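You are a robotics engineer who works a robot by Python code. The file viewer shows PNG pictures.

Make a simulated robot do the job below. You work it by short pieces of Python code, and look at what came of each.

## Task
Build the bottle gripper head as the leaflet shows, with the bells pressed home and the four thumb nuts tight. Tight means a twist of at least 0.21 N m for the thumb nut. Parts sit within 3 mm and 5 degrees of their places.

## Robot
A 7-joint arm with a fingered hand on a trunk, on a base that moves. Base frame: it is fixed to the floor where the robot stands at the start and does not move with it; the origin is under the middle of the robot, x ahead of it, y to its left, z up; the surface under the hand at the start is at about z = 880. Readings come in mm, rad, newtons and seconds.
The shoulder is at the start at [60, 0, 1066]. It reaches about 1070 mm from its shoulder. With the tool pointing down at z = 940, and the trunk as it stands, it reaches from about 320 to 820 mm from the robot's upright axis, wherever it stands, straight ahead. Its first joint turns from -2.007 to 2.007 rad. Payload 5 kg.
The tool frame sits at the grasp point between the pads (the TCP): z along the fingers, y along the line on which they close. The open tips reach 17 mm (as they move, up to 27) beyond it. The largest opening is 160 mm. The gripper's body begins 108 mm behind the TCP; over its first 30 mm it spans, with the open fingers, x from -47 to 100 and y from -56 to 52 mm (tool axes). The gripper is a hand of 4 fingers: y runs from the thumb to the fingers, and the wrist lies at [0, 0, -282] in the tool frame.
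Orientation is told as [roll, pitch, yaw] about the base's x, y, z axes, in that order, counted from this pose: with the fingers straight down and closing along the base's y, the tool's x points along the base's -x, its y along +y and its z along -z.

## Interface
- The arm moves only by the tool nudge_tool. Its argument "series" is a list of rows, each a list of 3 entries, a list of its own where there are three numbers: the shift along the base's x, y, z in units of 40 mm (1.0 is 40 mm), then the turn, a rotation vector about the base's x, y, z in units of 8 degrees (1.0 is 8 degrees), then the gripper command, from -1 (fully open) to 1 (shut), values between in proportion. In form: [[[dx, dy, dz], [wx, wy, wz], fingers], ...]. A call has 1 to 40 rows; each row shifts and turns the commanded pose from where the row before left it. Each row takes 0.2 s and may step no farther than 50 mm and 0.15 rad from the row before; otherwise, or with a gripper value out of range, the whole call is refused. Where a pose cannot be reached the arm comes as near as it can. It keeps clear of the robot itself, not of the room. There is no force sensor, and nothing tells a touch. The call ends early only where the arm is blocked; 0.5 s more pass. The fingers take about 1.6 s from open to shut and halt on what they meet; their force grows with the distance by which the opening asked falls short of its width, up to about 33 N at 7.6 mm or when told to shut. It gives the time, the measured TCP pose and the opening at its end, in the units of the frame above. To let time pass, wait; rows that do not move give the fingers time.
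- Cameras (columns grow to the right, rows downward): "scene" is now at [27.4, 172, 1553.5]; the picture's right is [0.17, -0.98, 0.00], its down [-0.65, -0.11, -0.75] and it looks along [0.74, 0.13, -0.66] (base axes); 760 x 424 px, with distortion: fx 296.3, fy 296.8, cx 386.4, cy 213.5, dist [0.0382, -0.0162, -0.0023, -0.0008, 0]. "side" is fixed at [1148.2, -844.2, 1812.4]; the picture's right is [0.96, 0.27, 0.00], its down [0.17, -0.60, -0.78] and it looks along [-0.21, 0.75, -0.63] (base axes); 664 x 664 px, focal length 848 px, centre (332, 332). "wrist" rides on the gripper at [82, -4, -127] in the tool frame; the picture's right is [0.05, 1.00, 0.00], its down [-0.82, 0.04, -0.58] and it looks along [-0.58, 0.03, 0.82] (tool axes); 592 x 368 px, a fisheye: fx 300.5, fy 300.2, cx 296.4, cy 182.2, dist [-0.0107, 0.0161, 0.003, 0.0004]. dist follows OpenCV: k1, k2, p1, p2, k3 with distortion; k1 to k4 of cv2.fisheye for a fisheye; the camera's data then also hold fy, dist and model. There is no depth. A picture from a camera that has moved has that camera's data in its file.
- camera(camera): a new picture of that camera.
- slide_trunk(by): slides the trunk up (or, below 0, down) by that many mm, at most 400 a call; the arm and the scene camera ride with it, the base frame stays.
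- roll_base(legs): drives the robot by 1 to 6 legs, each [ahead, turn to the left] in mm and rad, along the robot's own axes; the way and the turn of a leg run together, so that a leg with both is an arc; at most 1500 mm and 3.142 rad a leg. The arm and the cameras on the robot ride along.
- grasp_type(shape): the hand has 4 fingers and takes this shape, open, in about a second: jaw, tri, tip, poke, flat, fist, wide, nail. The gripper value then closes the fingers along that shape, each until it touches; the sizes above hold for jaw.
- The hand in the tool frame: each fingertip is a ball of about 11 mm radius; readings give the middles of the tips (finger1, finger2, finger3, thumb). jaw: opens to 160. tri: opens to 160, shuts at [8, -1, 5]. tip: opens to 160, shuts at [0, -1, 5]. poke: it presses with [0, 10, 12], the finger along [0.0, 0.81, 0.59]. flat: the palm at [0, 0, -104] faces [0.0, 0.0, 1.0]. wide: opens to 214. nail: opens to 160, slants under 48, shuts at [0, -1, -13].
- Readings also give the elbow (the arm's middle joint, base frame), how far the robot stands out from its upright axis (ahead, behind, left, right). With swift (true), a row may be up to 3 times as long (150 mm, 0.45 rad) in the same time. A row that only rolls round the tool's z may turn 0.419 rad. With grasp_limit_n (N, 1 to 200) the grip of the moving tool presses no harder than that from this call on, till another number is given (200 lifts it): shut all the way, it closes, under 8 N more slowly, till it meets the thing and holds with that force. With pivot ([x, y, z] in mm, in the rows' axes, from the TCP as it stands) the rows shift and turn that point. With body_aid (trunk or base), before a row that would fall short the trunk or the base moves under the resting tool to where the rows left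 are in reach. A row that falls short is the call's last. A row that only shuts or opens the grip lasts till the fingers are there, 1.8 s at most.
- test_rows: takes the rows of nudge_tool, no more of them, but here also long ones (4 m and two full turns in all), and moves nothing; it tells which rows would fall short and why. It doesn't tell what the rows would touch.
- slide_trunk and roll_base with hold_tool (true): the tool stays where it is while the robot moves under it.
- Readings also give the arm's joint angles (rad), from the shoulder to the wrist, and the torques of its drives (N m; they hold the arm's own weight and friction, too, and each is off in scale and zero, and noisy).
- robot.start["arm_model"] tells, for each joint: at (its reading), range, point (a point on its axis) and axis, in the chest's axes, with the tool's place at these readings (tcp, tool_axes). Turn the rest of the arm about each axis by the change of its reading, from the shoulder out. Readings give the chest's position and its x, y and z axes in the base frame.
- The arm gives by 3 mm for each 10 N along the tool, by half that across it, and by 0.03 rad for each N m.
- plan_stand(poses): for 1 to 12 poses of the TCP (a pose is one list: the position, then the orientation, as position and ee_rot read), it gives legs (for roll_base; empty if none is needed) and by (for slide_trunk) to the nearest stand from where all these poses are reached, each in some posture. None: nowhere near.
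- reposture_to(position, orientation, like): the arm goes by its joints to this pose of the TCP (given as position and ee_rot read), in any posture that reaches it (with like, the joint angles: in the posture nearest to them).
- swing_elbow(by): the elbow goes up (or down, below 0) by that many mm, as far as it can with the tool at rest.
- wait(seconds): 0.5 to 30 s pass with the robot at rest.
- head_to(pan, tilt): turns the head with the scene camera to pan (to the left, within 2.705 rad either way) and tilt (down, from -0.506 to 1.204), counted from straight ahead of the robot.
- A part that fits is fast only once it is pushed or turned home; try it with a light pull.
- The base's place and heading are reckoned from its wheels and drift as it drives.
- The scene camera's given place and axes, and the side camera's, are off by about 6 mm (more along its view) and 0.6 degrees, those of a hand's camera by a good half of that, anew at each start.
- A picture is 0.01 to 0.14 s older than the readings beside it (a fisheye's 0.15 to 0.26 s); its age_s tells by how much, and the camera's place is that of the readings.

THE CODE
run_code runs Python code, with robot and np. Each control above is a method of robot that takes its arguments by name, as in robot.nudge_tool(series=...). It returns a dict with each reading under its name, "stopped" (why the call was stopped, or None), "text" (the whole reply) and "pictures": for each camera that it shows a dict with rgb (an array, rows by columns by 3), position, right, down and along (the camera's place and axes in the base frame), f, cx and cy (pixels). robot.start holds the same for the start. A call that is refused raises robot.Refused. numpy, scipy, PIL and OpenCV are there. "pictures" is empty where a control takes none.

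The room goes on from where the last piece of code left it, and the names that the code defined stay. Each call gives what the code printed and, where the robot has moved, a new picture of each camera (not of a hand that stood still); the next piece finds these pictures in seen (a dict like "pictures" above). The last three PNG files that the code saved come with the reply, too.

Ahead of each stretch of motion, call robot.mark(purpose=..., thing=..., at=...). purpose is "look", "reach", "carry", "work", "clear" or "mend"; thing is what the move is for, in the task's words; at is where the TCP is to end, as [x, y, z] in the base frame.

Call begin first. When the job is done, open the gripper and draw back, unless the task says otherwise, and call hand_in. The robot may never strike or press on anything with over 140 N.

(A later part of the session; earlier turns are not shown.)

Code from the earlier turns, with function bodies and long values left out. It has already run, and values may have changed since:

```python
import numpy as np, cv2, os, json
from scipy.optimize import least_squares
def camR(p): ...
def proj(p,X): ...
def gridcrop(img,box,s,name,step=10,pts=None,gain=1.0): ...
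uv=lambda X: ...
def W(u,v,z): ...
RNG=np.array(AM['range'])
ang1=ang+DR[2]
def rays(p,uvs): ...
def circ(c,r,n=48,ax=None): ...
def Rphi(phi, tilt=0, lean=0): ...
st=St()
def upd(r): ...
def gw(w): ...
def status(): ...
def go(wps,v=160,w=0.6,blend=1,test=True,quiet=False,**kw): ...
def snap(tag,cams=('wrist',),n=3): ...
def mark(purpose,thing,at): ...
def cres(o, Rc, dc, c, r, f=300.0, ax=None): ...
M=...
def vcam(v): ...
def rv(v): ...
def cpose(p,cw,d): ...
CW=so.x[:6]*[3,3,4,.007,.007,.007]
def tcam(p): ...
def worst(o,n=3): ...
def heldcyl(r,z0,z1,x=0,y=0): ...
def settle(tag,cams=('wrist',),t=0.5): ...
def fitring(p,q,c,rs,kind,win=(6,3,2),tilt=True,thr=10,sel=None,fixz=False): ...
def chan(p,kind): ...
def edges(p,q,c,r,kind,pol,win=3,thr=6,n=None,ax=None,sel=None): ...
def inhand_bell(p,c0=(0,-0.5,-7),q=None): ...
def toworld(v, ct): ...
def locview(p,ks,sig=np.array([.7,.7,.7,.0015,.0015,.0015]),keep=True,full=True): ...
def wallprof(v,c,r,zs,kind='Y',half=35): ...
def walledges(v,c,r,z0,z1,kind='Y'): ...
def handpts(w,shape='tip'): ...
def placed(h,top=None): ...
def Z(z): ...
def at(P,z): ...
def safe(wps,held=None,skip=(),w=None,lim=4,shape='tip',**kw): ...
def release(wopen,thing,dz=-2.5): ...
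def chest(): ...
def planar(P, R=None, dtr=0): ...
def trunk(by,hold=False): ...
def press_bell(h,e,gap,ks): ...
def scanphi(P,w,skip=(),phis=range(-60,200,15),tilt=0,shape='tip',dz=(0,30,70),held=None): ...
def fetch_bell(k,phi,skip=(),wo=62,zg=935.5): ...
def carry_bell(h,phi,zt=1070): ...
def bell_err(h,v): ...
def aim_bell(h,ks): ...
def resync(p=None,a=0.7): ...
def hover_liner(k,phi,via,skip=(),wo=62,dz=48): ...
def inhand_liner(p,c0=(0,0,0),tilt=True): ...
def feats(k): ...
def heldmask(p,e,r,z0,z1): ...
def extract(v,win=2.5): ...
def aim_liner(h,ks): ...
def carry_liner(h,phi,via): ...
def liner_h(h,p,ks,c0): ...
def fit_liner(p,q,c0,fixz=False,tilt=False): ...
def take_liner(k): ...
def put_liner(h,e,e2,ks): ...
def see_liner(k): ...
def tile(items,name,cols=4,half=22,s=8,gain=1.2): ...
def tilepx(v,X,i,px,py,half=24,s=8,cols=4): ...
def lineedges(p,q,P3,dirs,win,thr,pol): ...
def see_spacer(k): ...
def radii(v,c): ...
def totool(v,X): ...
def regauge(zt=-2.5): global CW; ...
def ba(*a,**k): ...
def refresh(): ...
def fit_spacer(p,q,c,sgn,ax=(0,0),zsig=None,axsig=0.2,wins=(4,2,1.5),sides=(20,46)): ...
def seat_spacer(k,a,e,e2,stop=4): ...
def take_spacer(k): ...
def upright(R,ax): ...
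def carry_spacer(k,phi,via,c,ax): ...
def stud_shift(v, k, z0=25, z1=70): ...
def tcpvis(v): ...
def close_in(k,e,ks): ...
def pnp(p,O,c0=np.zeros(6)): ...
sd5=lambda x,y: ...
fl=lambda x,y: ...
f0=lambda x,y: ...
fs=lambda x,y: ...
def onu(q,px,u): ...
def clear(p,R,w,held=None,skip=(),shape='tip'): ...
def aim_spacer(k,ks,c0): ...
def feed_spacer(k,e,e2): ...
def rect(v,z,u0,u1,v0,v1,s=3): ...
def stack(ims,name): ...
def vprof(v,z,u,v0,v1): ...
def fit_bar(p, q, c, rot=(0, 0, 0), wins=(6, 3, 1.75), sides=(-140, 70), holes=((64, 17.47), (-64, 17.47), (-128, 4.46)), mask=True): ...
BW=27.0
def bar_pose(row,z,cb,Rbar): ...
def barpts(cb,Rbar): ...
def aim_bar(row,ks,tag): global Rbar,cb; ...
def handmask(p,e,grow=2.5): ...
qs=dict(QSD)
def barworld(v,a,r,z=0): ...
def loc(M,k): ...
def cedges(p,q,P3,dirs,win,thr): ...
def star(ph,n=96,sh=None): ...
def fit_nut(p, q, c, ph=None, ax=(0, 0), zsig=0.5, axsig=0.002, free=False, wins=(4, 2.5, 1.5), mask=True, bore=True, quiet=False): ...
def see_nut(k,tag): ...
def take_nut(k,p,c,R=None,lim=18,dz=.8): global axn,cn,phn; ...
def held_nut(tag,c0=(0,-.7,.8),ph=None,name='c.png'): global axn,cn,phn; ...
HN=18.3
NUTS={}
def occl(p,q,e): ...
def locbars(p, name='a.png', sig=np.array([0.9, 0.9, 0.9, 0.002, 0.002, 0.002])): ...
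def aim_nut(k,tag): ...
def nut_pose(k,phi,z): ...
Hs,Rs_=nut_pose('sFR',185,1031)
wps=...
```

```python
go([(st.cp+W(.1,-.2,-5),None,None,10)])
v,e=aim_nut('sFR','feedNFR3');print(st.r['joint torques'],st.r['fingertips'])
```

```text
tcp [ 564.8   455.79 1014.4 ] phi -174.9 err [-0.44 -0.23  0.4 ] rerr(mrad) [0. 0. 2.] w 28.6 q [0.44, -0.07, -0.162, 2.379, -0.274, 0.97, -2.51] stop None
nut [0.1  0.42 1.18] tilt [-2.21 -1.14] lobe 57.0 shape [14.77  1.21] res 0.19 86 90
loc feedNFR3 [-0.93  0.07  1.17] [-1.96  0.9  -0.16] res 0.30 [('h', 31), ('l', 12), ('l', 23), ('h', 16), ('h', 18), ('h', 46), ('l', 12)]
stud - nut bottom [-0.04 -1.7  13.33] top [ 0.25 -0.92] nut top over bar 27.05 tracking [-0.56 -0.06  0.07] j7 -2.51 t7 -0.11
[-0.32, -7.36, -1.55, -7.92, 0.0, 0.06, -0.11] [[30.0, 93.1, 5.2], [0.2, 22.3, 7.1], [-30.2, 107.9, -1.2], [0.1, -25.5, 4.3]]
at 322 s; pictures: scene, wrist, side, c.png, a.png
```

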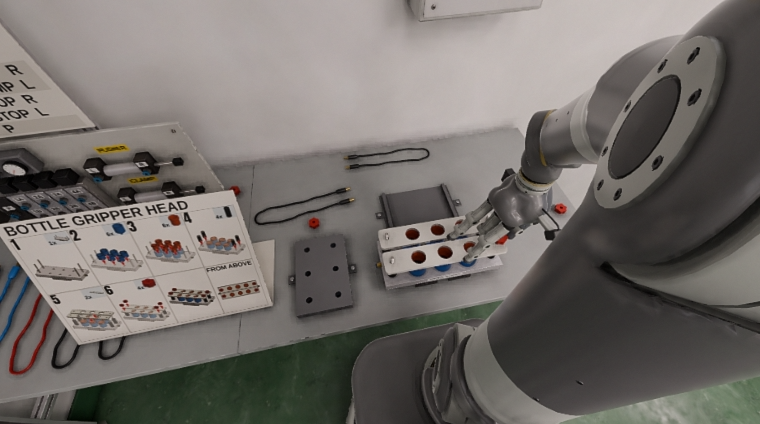

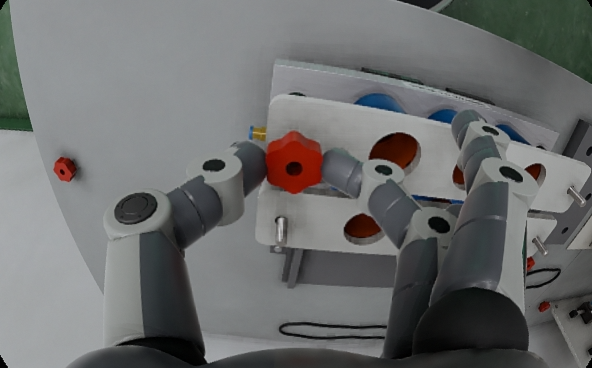

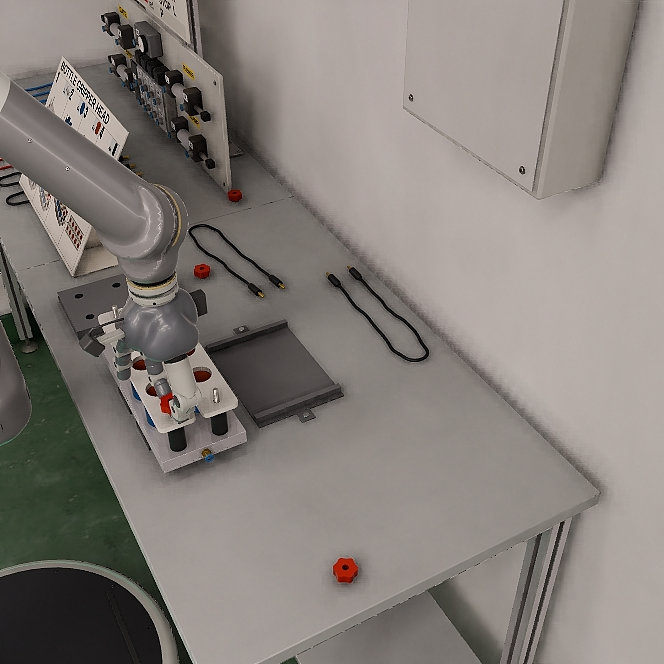

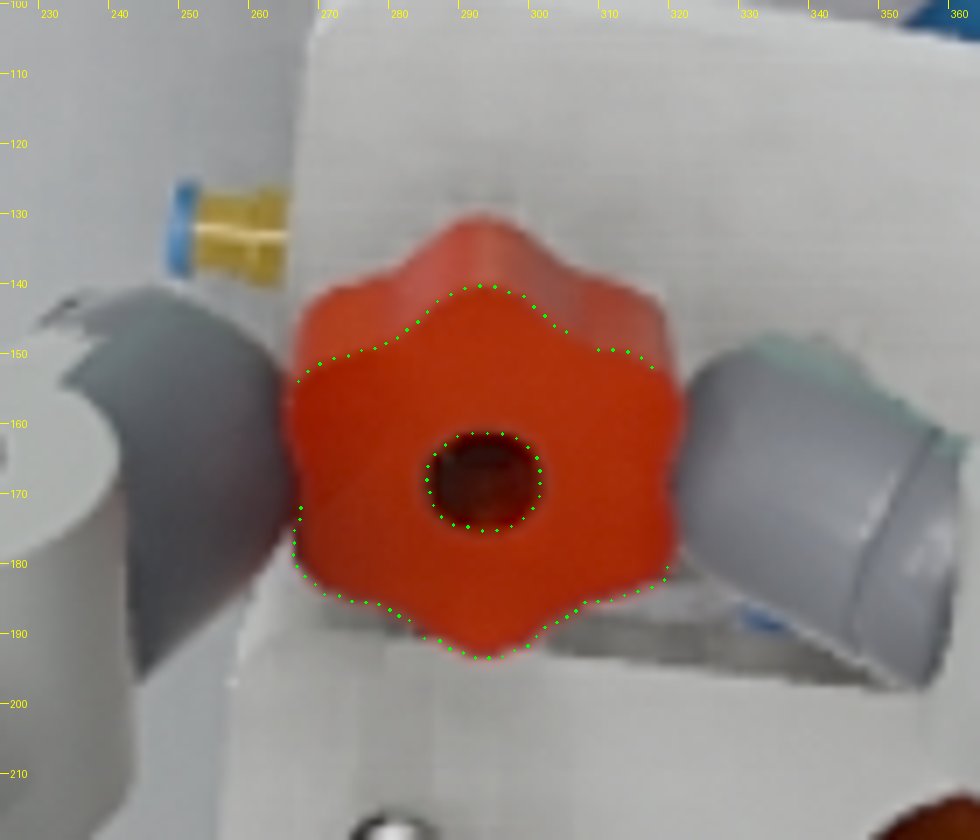

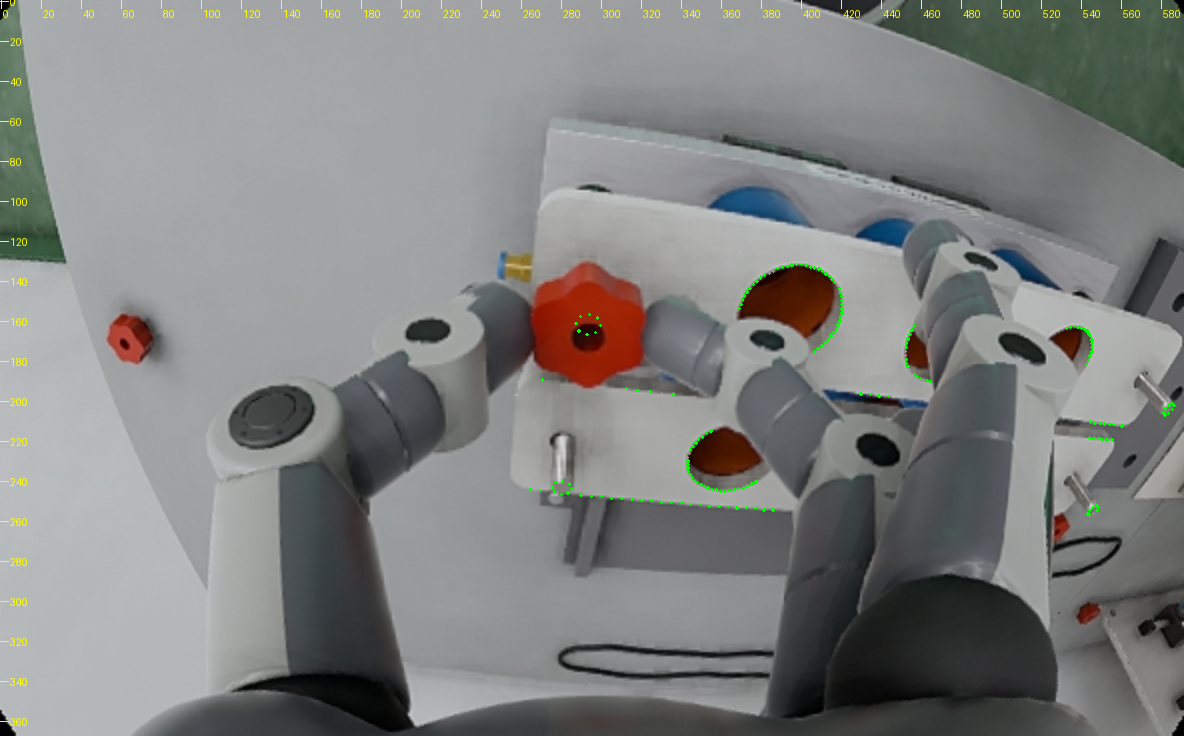

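```python
go([(st.cp+W(.1,-.7,-5),None,None,10)])
v,e=aim_nut('sFR','feedNFR4');print(st.r['joint torques'],st.r['fingertips'])
```

```text
tcp [ 564.39  455.22 1009.5 ] phi -175.0 err [-0.95 -0.11  0.5 ] rerr(mrad) [ 2.  0. -0.] w 27.0 q [0.442, -0.061, -0.164, 2.386, -0.264, 0.949, -2.51] stop None
nut [ 0.26  0.65 -0.31] tilt [ 0.11 -1.45] lobe 55.8 shape [14.78  1.18] res 0.24 70 90
loc feedNFR4 [-0.32 -1.33  0.59] [-1.12  2.1  -1.36] res 0.35 [('h', 32), ('l', 16), ('l', 23), ('h', 19), ('h', 16), ('h', 44), ('l', 9)]
stud - nut bottom [-0.4  -0.4  17.01] top [ 0.07 -0.35] nut top over bar 23.38 tracking [-0.26  0.26 -0.09] j7 -2.508 t7 -0.13
[0.08, -6.9, -1.3, -6.28, -0.32, 0.46, -0.13] [[29.7, 95.3, 5.5], [0.2, 22.3, 7.1], [-30.1, 100.0, 2.2], [-0.6, -25.4, 4.6]]
at 324 s; pictures: scene, wrist, side, c.png, a.png
```

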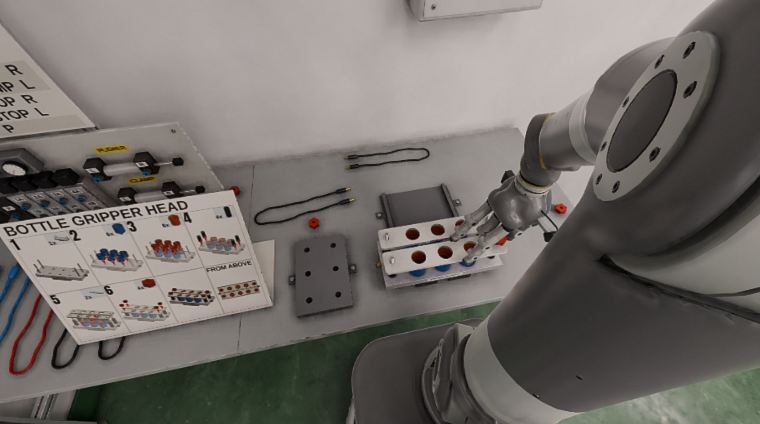

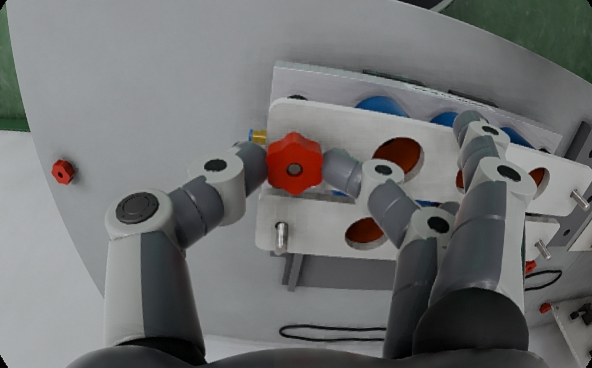

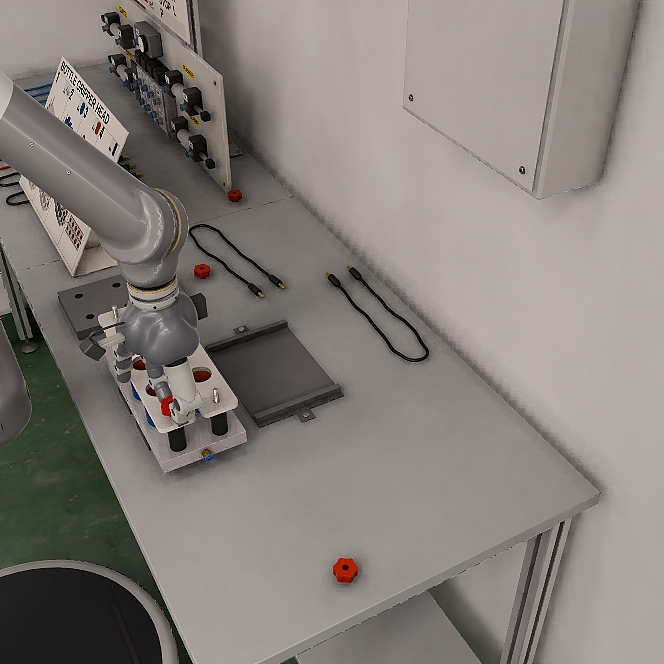

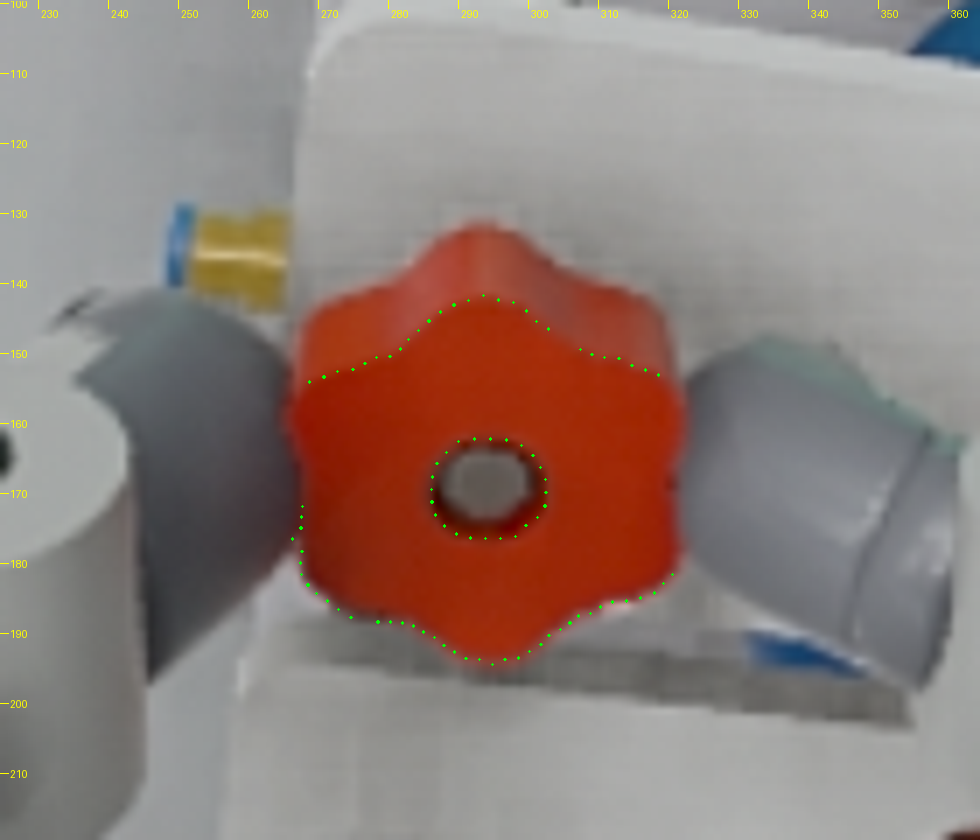

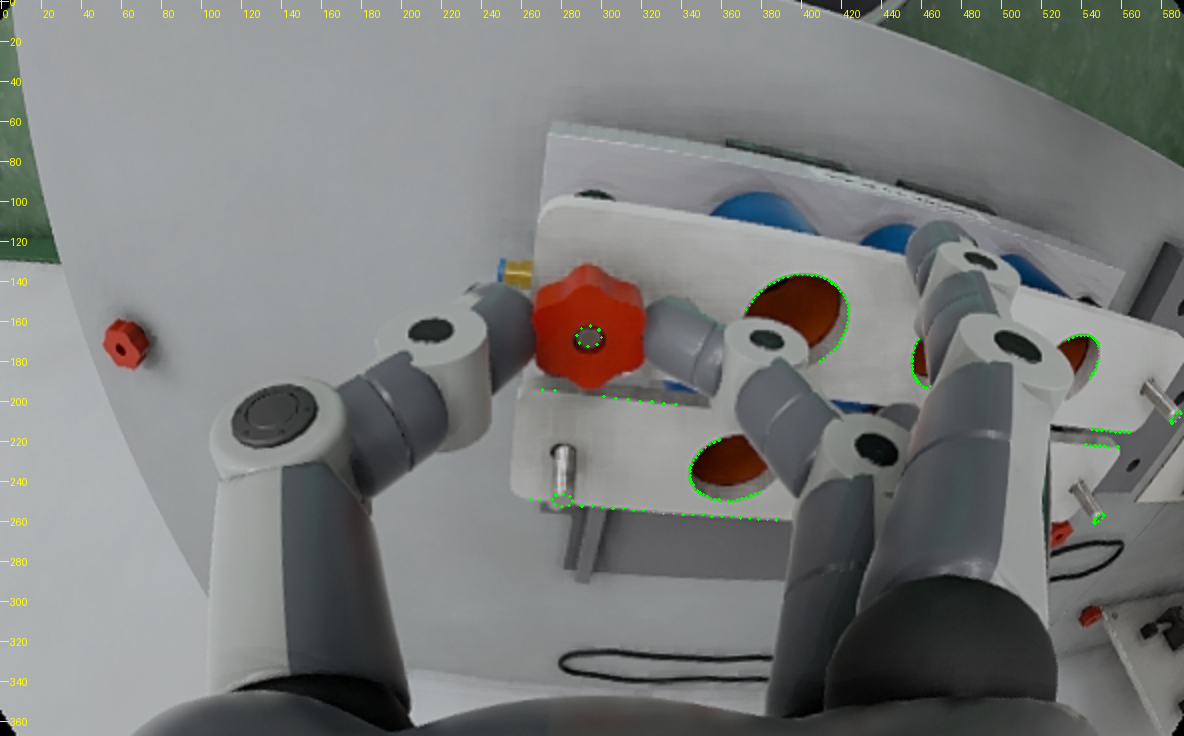

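```python
print(RNG[-1] if len(RNG)==7 else RNG)
def roll_rows(ang,dz=0,step=.4,g=None,shift=np.zeros(3)):
    # ang > 0: clockwise seen from above; eased at both ends
    n=int(np.ceil(abs(ang)/step-1e-6))+1;w=np.ones(n);w[0]=w[-1]=.5;w/=w.sum();g=st.g if g is None else g;ax=st.cR[:,2]
    return [[((shift+Z(dz))*x/40).tolist(),(ax*np.degrees(ang*x)/8).tolist(),float(g)] for x in w]
for sw in(False,True):
    try: print(sw,robot.test_rows(series=roll_rows(2.4,-.6),**({'swift':True} if sw else {}))['text'][:200])
    except Exception as ex: print(sw,ex)
print(robot.test_rows(series=roll_rows(5.4,-.6))['text'][:300])
```

```text
[-3.  3.]
False every row is in reach
fingertips at the last pose, as now bent (base frame): [[813.0, -66.0, 1004.0], [742.0, -97.0, 1003.0], [819.0, -126.0, 1006.0], [694.0, -98.0, 1005.0]]
True every row is in reach
fingertips at the last pose, as now bent (base frame): [[813.0, -66.0, 1004.0], [742.0, -97.0, 1003.0], [819.0, -126.0, 1006.0], [694.0, -98.0, 1005.0]]
every row is in reach
fingertips at the last pose, as now bent (base frame): [[630.0, -142.0, 1004.0], [696.0, -101.0, 1003.0], [615.0, -84.0, 1006.0], [743.0, -94.0, 1005.0]]
at 324 s; pictures: scene, wrist, side
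```

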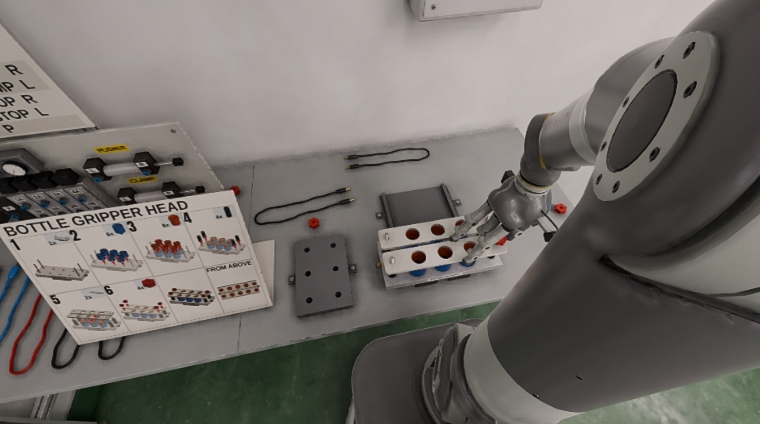

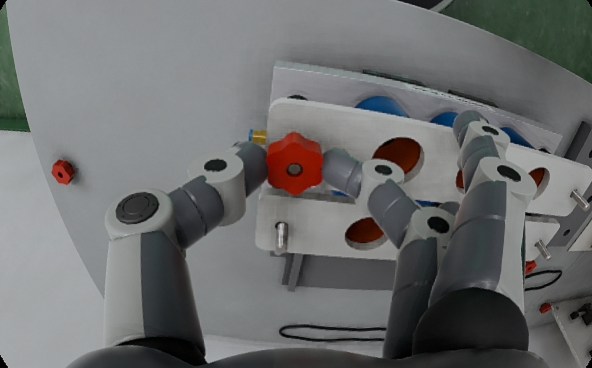

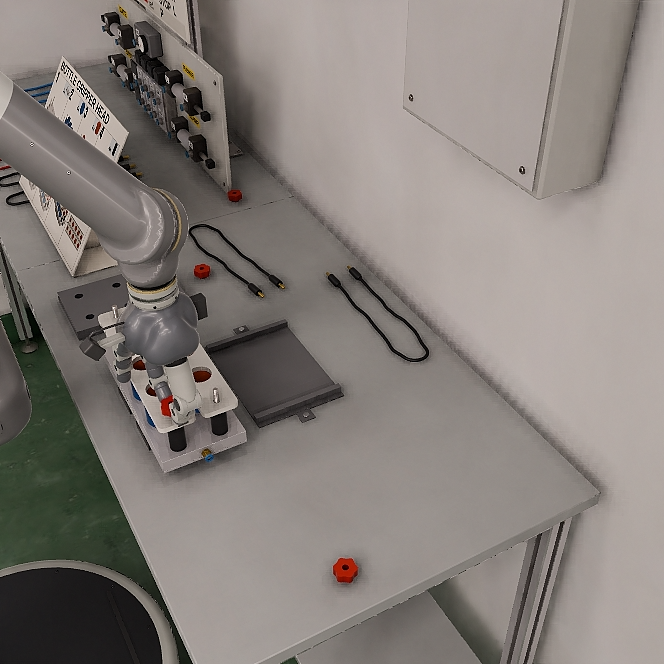

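```python
def roll(ang,dz=0,step=.4,g=None,piv=None,shift=np.zeros(3),pre=(),post=(),**kw):
    n=int(np.ceil(abs(ang)/step-1e-6))+1;w=np.ones(n);w[0]=w[-1]=.5;w/=w.sum();g=st.g if g is None else g;ax=st.cR[:,2];R=st.cR.copy();P=st.cp.copy();rows=[]
    pv=np.r_[cn[:2],0] if piv is None else np.array(piv,float)
    for x in w:
        R2=rv(ax*ang*x)@R;d=(shift+Z(dz))*x-(R2-R)@pv;R=R2;P=P+d;rows.append([(d/40).tolist(),(ax*np.degrees(ang*x)/8).tolist(),float(g)])
    r=robot.nudge_tool(series=list(pre)+rows+list(post),**kw);st.cp,st.cR,st.g=P,R,g;upd(r);status();print('torques',r['joint torques']);return r
def nut_state(k,tag,ph=None):
    global cn,axn,phn
    p=settle(tag);tq=tcam(p)
    cn,axn,phn,E=fit_nut(p,tq,cn,ph,zsig=1.5,axsig=.02,bore=False)
    # the stud's top, seen in or over the bore, gives the nut's height
    zs=[]
    for h in np.arange(-2,6.1,1.):
        try:
            c,ax,res,n=fitring(p,tq,cn-[0,0,h],[(3.2,0)],'Y',win=(1.5,1.25),tilt=False,thr=6,fixz=True);o=tq['position'];c=o+(c-o)*((cn[0]-o[0])/(c[0]-o[0]));zs.append((round(res,2),n,round(cn[2]-c[2],2)))
        except Exception: pass
    print('stud over nut',sorted(zs)[:4],'t7',st.r['joint torques'][6],'w',st.r['grip_width'])
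    gridcrop(p['rgb'],(235,115,355,215),8,'c.png',10,E,1.4)
    p['held']=(17.5,cn[2]-5,cn[2]+13)
    try:
        v=locbars(p);top=toworld(v,cn);st.tr=tcpvis(v)-st.cp;print('stud - nut top',uv(loc(M,k)-top),'over bar %.2f'%(top[2]-M['pz']-59.9),'tracking',uv(st.tr))
    except Exception as ex: print('no bars',ex)
    return p
mark('work','thumb nut',at(loc(M,'sFR'),1005))
roll(2.44,-.7,step=.3)
p=nut_state('sFR','turn1',phn)
```

```text
tcp [ 565.31  452.41 1008.2 ] phi 45.2 err [ 0.88 -1.95 -0.1 ] rerr(mrad) [-3.  4. -0.] w 27.4 q [0.524, -0.059, -0.087, 2.388, -0.255, 0.951, -0.08] stop None
torques [-0.56, -7.29, -1.69, -7.42, 0.09, 0.14, -0.02]
nut [ 1.    0.91 -0.44] tilt [-0.05 -0.9 ] lobe 56.0 shape [14.8   1.19] res 0.19 68 70
stud over nut [(np.float64(0.0), 3, np.float64(5.0)), (np.float64(0.0), 3, np.float64(6.0)), (np.float64(0.07), 12, np.float64(2.15)), (np.float64(0.1), 8, np.float64(-0.69))] t7 -0.15 w 27.8
loc turn1 [-1.46  0.03  0.63] [-1.17  1.1  -1.01] res 0.31 [('h', 24), ('l', 13), ('h', 28), ('h', 72), ('l', 24), ('l', 18)]
stud - nut top [ 0.07 -0.68 -0.87] over bar 22.97 tracking [ 0.08 -0.12  0.08]
at 327 s; pictures: scene, wrist, side, c.png, a.png
```

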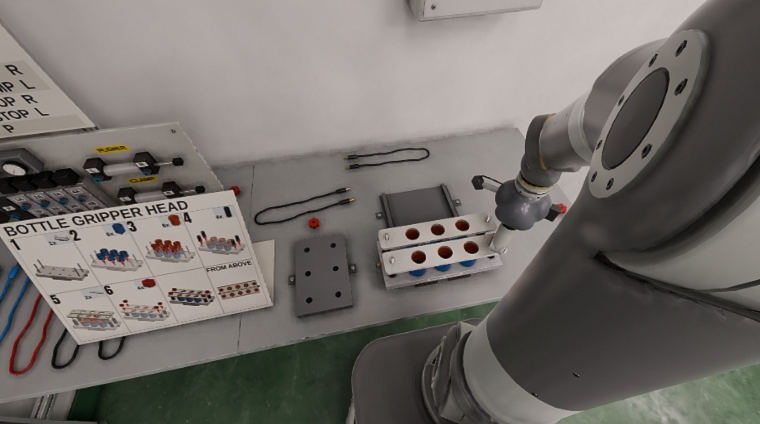

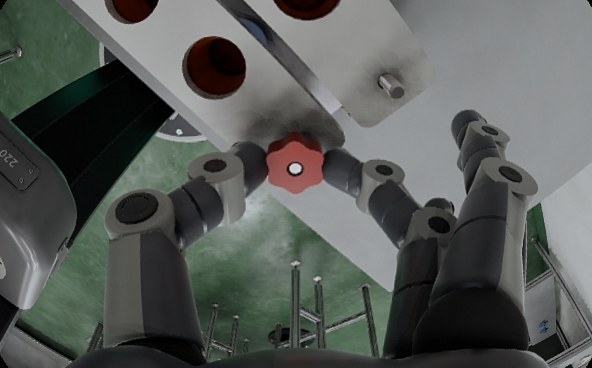

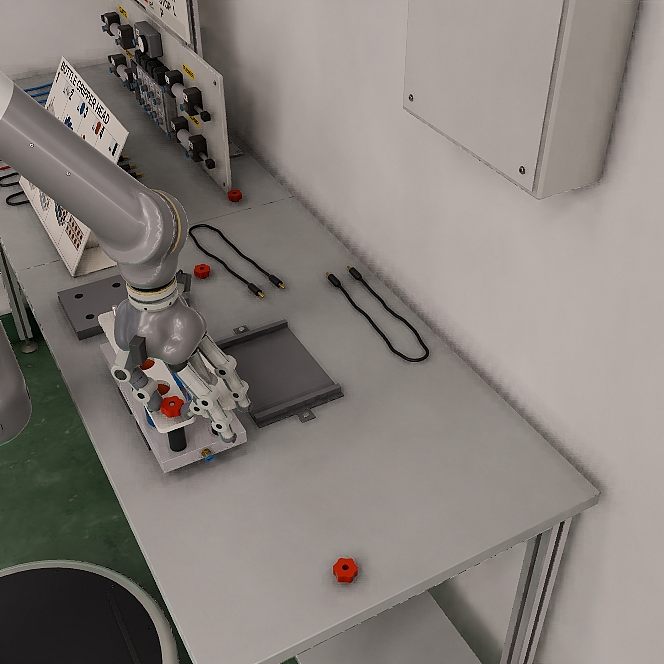

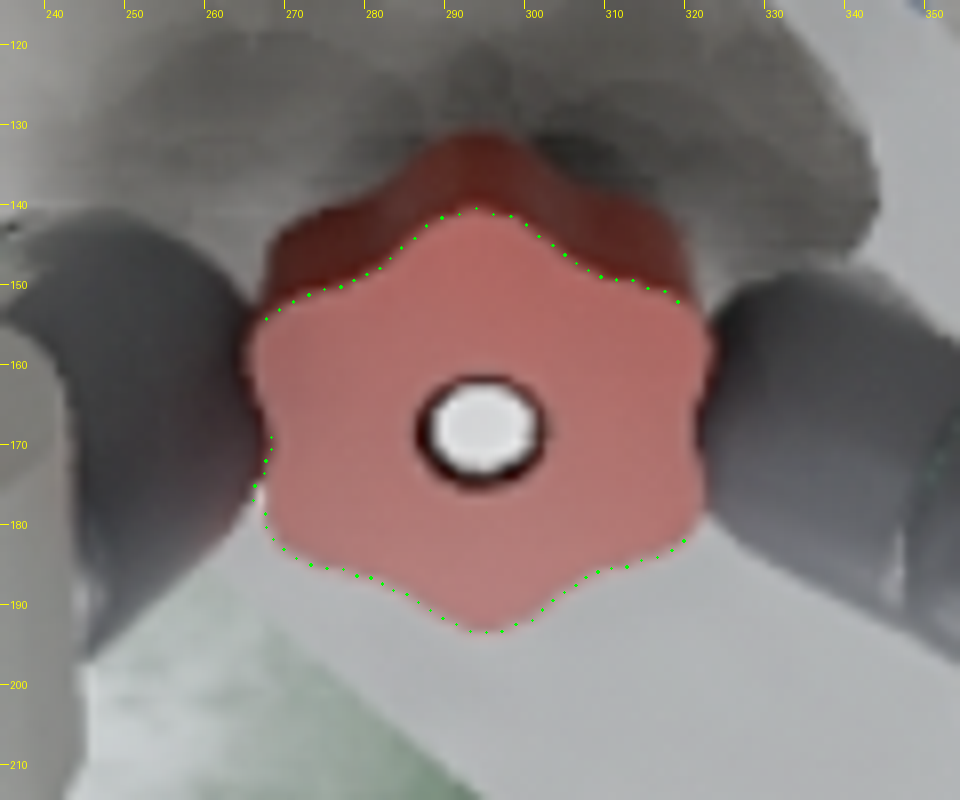

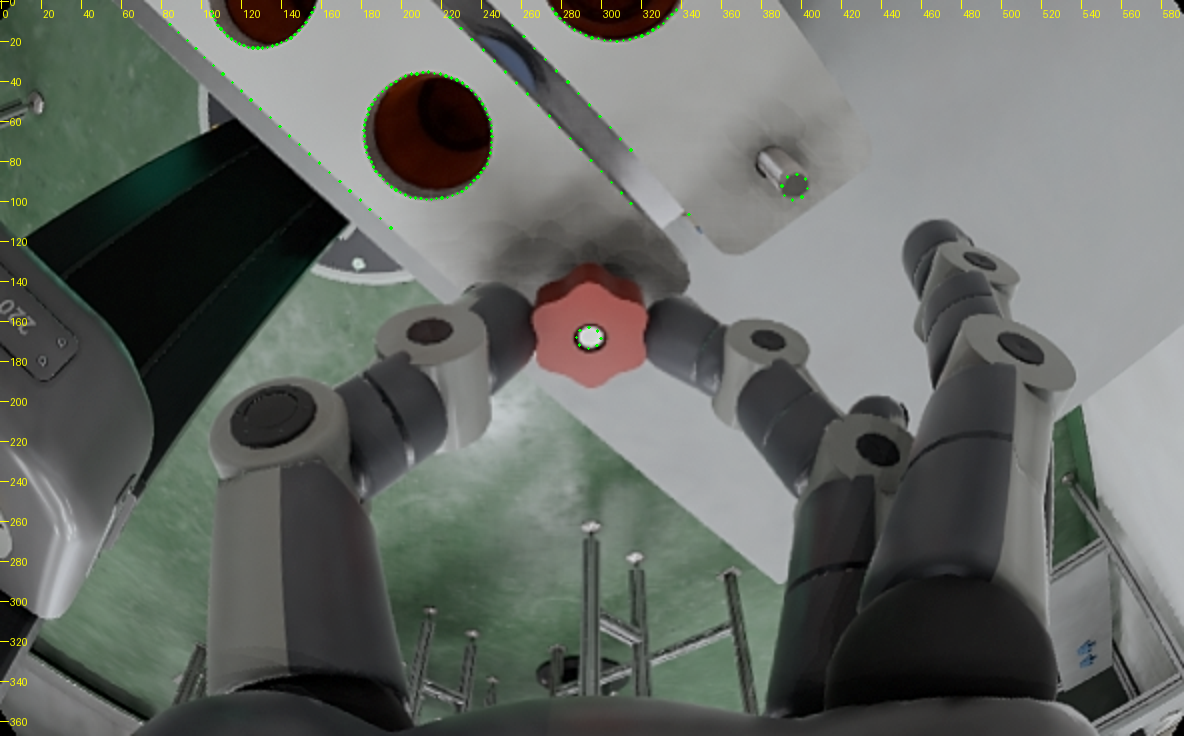

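```python
roll(2.93,-.6,shift=W(0,-.3,0))
p=nut_state('sFR','turn2',phn)
```

```text
tcp [ 563.89  455.41 1006.9 ] phi -122.2 err [-0.14 -1.3  -0.8 ] rerr(mrad) [-0. -2.  8.] w 27.1 q [0.614, -0.056, 0.01, 2.388, -0.253, 0.944, 2.852] stop None
torques [-0.83, -7.02, -1.74, -7.86, -0.23, -0.09, -0.02]
nut [ 1.16  0.73 -0.55] tilt [-0.75 -1.56] lobe 55.3 shape [14.8  1.2] res 0.16 68 72
stud over nut [(np.float64(0.0), 3, np.float64(5.2)), (np.float64(0.0), 3, np.float64(6.0)), (np.float64(0.01), 8, np.float64(3.13)), (np.float64(0.06), 8, np.float64(-1.27))] t7 -0.12 w 27.1
loc turn2 [-0.97 -0.09 -0.4 ] [-3.75 -1.99 -2.04] res 0.24 [('h', 38), ('h', 46), ('h', 58), ('l', 54), ('l', 51), ('h', 8), ('h', 42), ('h', 47), ('l', 5), ('l', 47)]
stud - nut top [ 0.04 -0.34  0.76] over bar 21.34 tracking [-0.14 -0.22 -1.06]
at 330 s; pictures: scene, wrist, side, c.png, a.png
```

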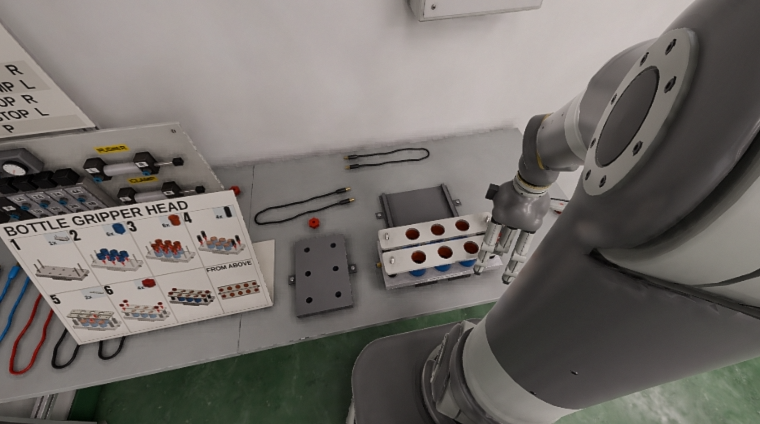

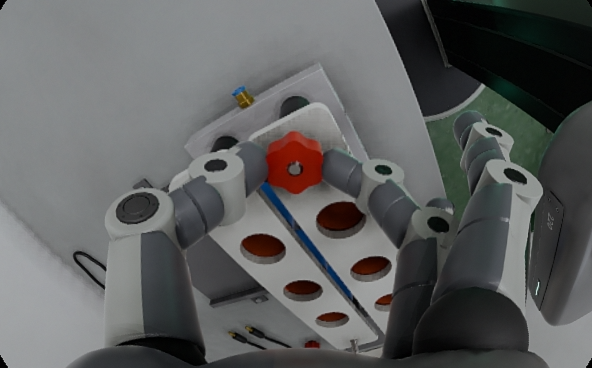

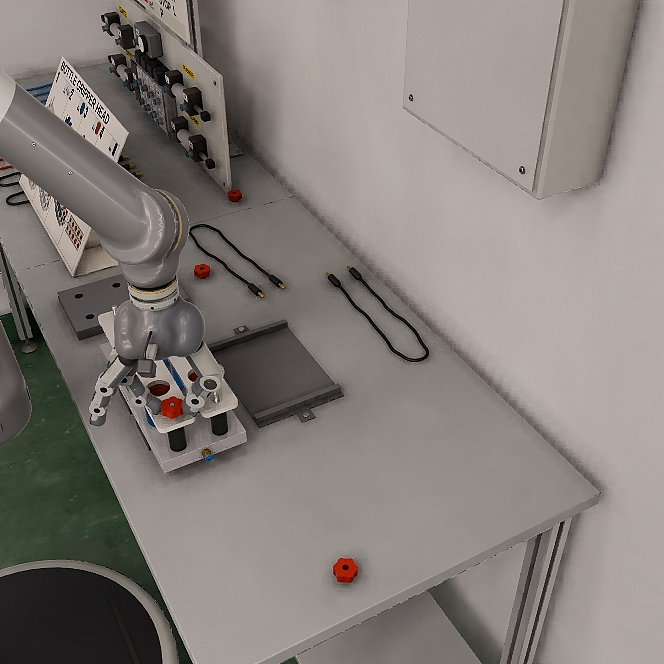

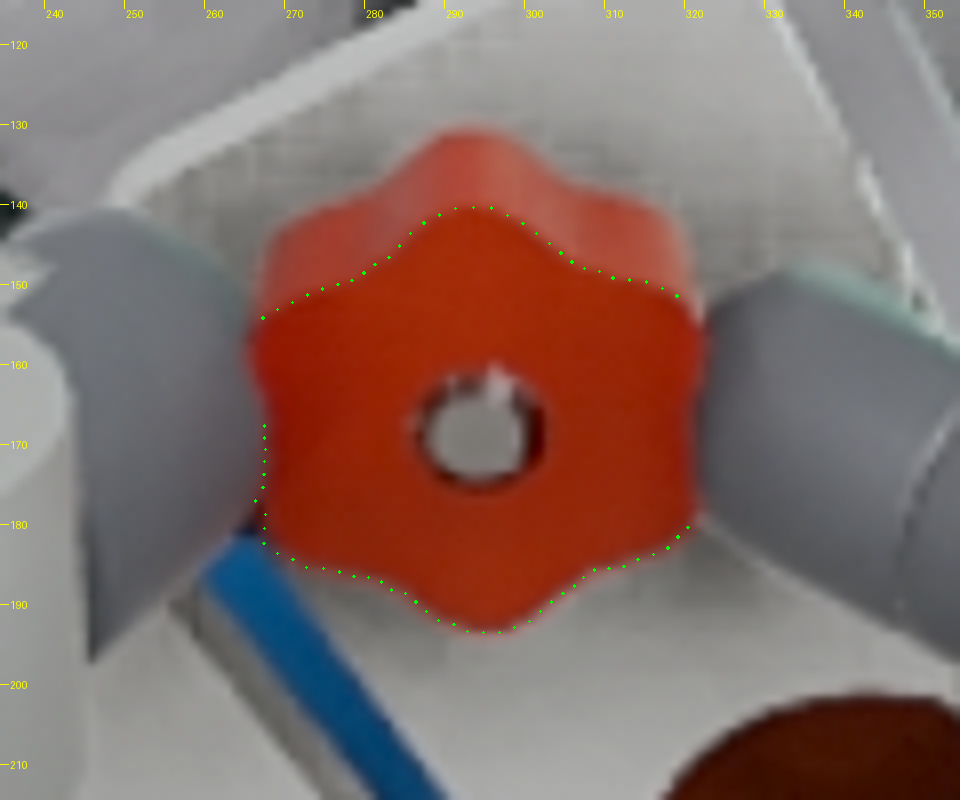

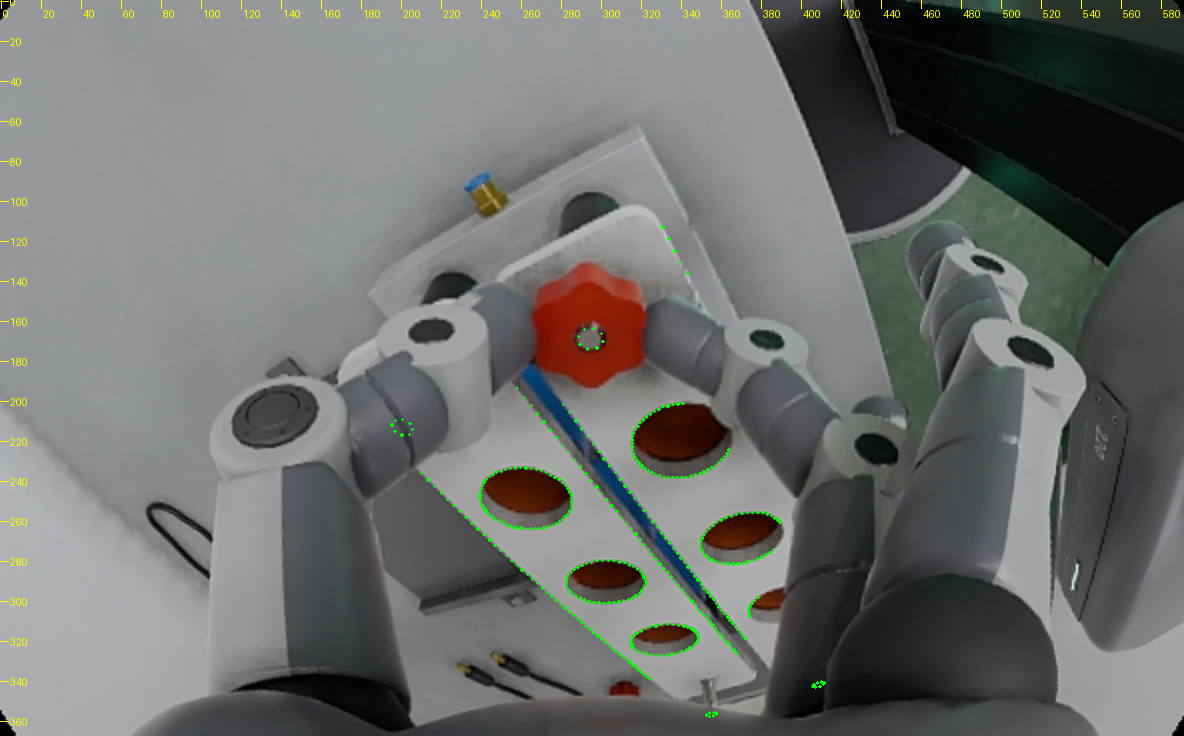

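```python
def side_nut(k,z,tag,ph=None,name=None):
    sd=snap(tag,('side',),n=8);T=loc(M,k);c,ax,ph,E=fit_nut(sd,qs,at(T,z),ph,zsig=.01,mask=False,bore=False,wins=(2,1.5,1.25),quiet=True)
    d=c-qs['position'];vd=d[:2]/np.linalg.norm(d[:2]);t=((T-qs['position'])[:2]@vd)/(d[:2]@vd);X=qs['position']+d*t
    print('side: nut top over bar %.2f'%(X[2]-M['pz']-59.9),'off',uv(X-T)[:2],'lobe %.1f'%(np.degrees(ph-ang1)%60),len(E))
    if name: x0,y0=proj(qs,X)[0].astype(int);gridcrop(sd['rgb'],(x0-30,y0-25,x0+30,y0+30),12,name,10,E,1.3)
    return X[2],ph
side_nut('sFR',1007.5,'sideT2')
def hold_row(g): return [[0,0,0],[0,0,0],float(g)]
def rewind(n=5,wo=38,extra=0.,dz=0,shift=np.zeros(3)):
    roll(-(n*np.pi/3+extra),dz,g=gw(wo),piv=[0,-.5,0],shift=shift,pre=[hold_row(gw(wo))])
rewind()
p=nut_state('sFR','back1',phn);print(st.r['fingertips'])
side_nut('sFR',1007.5,'sideB1',name='b.png')
```

```text
side: nut top over bar 21.19 off [-0.02 -0.08] lobe 34.3 80
tcp [ 563.13  457.09 1008.2 ] phi 177.5 err [-0.66 -0.07  0.5 ] rerr(mrad) [0. 2. 3.] w 37.8 q [0.368, -0.058, -0.227, 2.386, -0.269, 0.949, -2.367] stop None
torques [-0.48, -7.37, -1.68, -8.47, -0.04, 0.03, -0.04]
nut [ 0.76 -1.16  2.03] tilt [ 0.36 -0.29] lobe 54.6 shape [14.79  1.16] res 0.15 75 84
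stud over nut [(np.float64(0.0), 3, np.float64(4.13)), (np.float64(0.0), 3, np.float64(6.0)), (np.float64(0.02), 7, np.float64(1.67)), (np.float64(0.06), 9, np.float64(-2.15))] t7 -0.05 w 37.8
loc back1 [-0.06 -0.2   0.22] [-1.44  1.38 -0.2 ] res 0.26 [('h', 27), ('l', 21), ('l', 22), ('h', 21), ('h', 40), ('h', 49), ('l', 7), ('l', 24)]
stud - nut top [ 0.09 -1.28  2.35] over bar 19.75 tracking [-0.49 -0.16 -0.08]
[[30.2, 123.3, -14.3], [0.1, 28.8, 6.2], [-30.0, 124.4, -15.5], [-0.2, -30.9, 4.4]]
side: nut top over bar 20.59 off [0.09 0.36] lobe 32.5 54
at 335 s; pictures: scene, wrist, side, c.png, a.png, b.png
```

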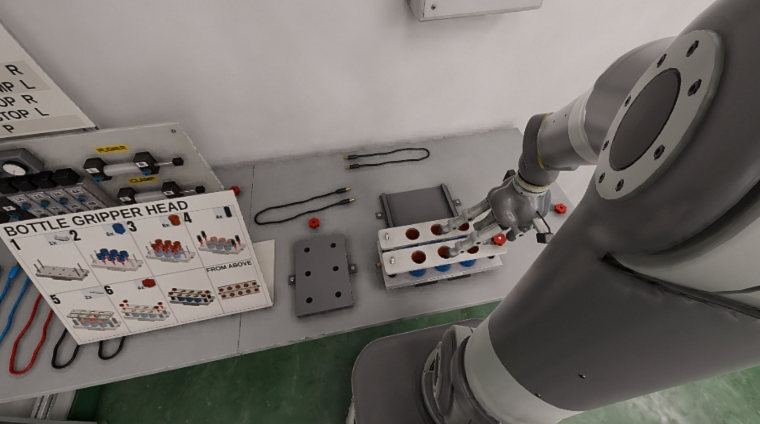

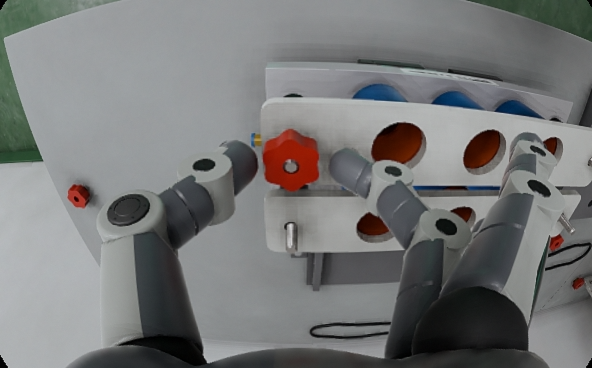

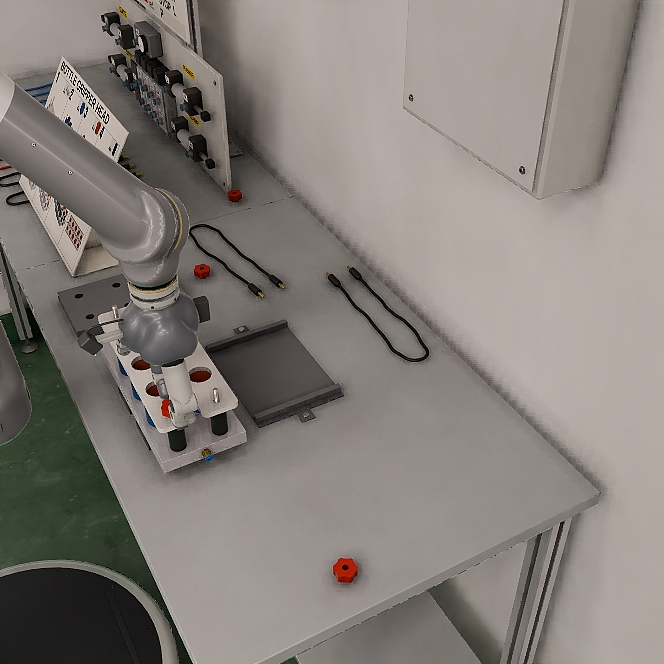

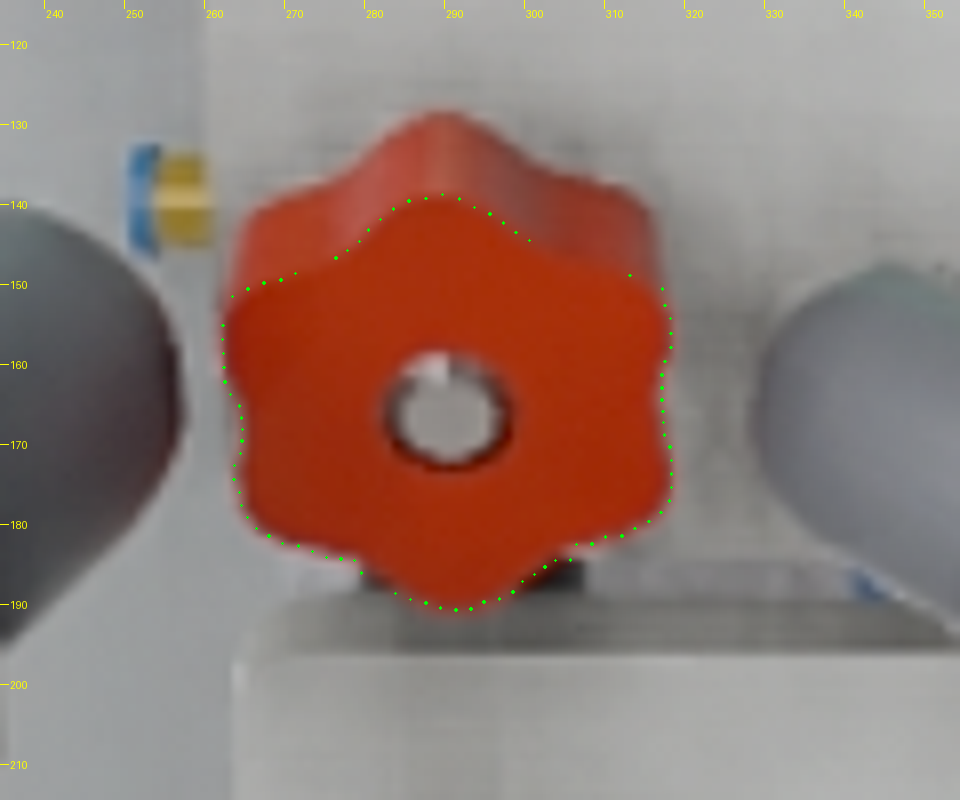

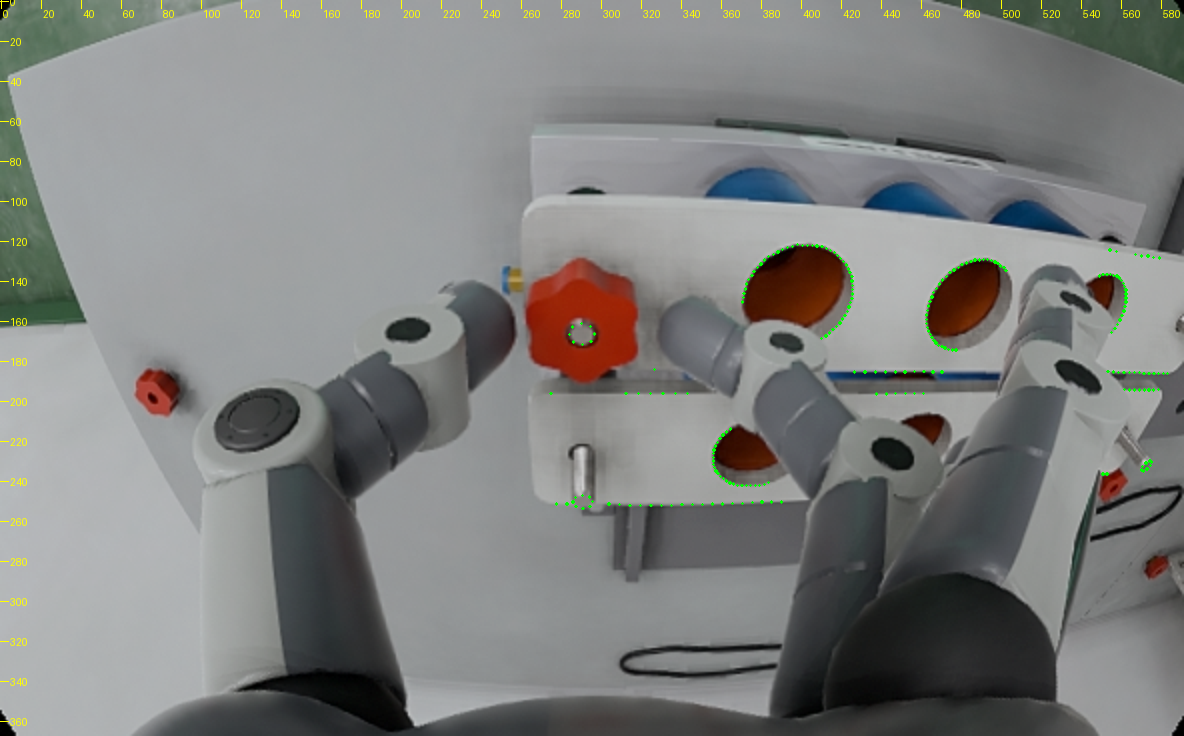

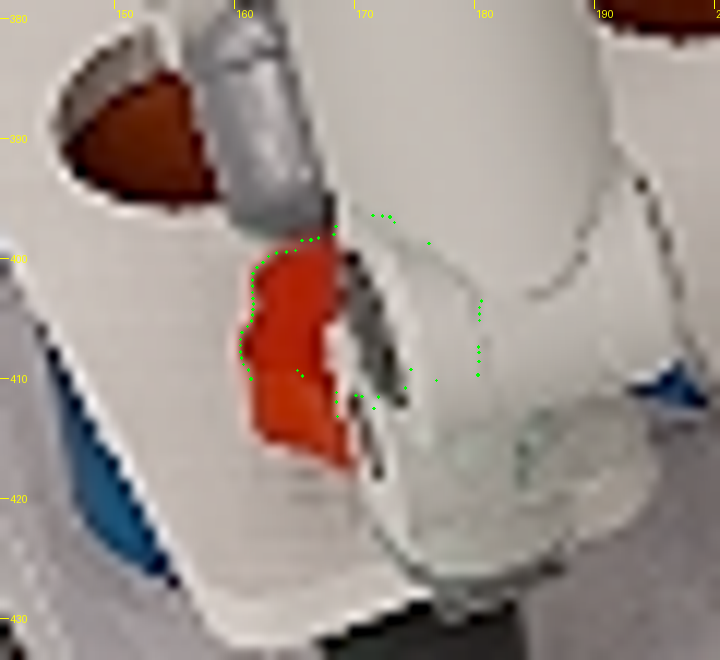

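```python
def nut_on_axis(k,v):
    # the nut's top centre in the tool frame, with its depth fixed by the stud's axis
    q=tcam(v['p']);o=toworld(v,q['position']);d=toworld(v,cn)-o;T=loc(M,k);vd=d[:2]/np.linalg.norm(d[:2]);X=o+d*(((T-o)[:2]@vd)/(d[:2]@vd));return totool(v,X),X[2]-M['pz']-59.9
def regrip(d,a,**kw):
    # small centring step, then shut
    ax=st.cR[:,2];rows=[[(d/40).tolist(),(ax*np.degrees(a)/8).tolist(),st.g],hold_row(1)];st.cp=st.cp+d;st.cR=rv(ax*a)@st.cR;st.g=1.;return rows
d=st.cR@np.array([1.,-1.4,0])
pre=regrip(d,np.radians(-4))
cn=np.array([.7,.5,.3])
roll(5.30,-1.2,pre=pre)
p=nut_state('sFR','turn3',phn)
side_nut('sFR',1006,'sideT3',name='b.png')
```

```text
tcp [ 564.3   455.99 1006.5 ] phi -122.2 err [-0.04 -0.19  0.  ] rerr(mrad) [-4. -2.  3.] w 27.0 q [0.55, -0.052, -0.052, 2.388, -0.258, 0.942, 2.855] stop None
torques [0.12, -7.48, -1.23, -7.8, -0.07, 0.21, 0.01]
nut [-0.79  0.62  2.01] tilt [-0.26 -0.22] lobe 55.4 shape [14.79  1.24] res 0.17 69 73
stud over nut [(np.float64(0.0), 3, np.float64(5.0)), (np.float64(0.0), 3, np.float64(6.0)), (np.float64(0.03), 10, np.float64(-2.61)), (np.float64(0.07), 11, np.float64(-1.76))] t7 -0.04 w 27.0
loc turn3 [ 0.19 -0.2   1.42] [-3.4  -0.25 -2.83] res 0.23 [('h', 38), ('h', 46), ('h', 58), ('l', 54), ('l', 50), ('h', 8), ('h', 41), ('h', 48), ('l', 5), ('l', 48)]
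stud - nut top [ 1.46 -1.28  4.39] over bar 17.71 tracking [-0.28  0.12 -0.94]
side: nut top over bar 19.88 off [-0.02 -0.08] lobe 34.2 77
at 340 s; pictures: scene, wrist, side, c.png, a.png, b.png
```

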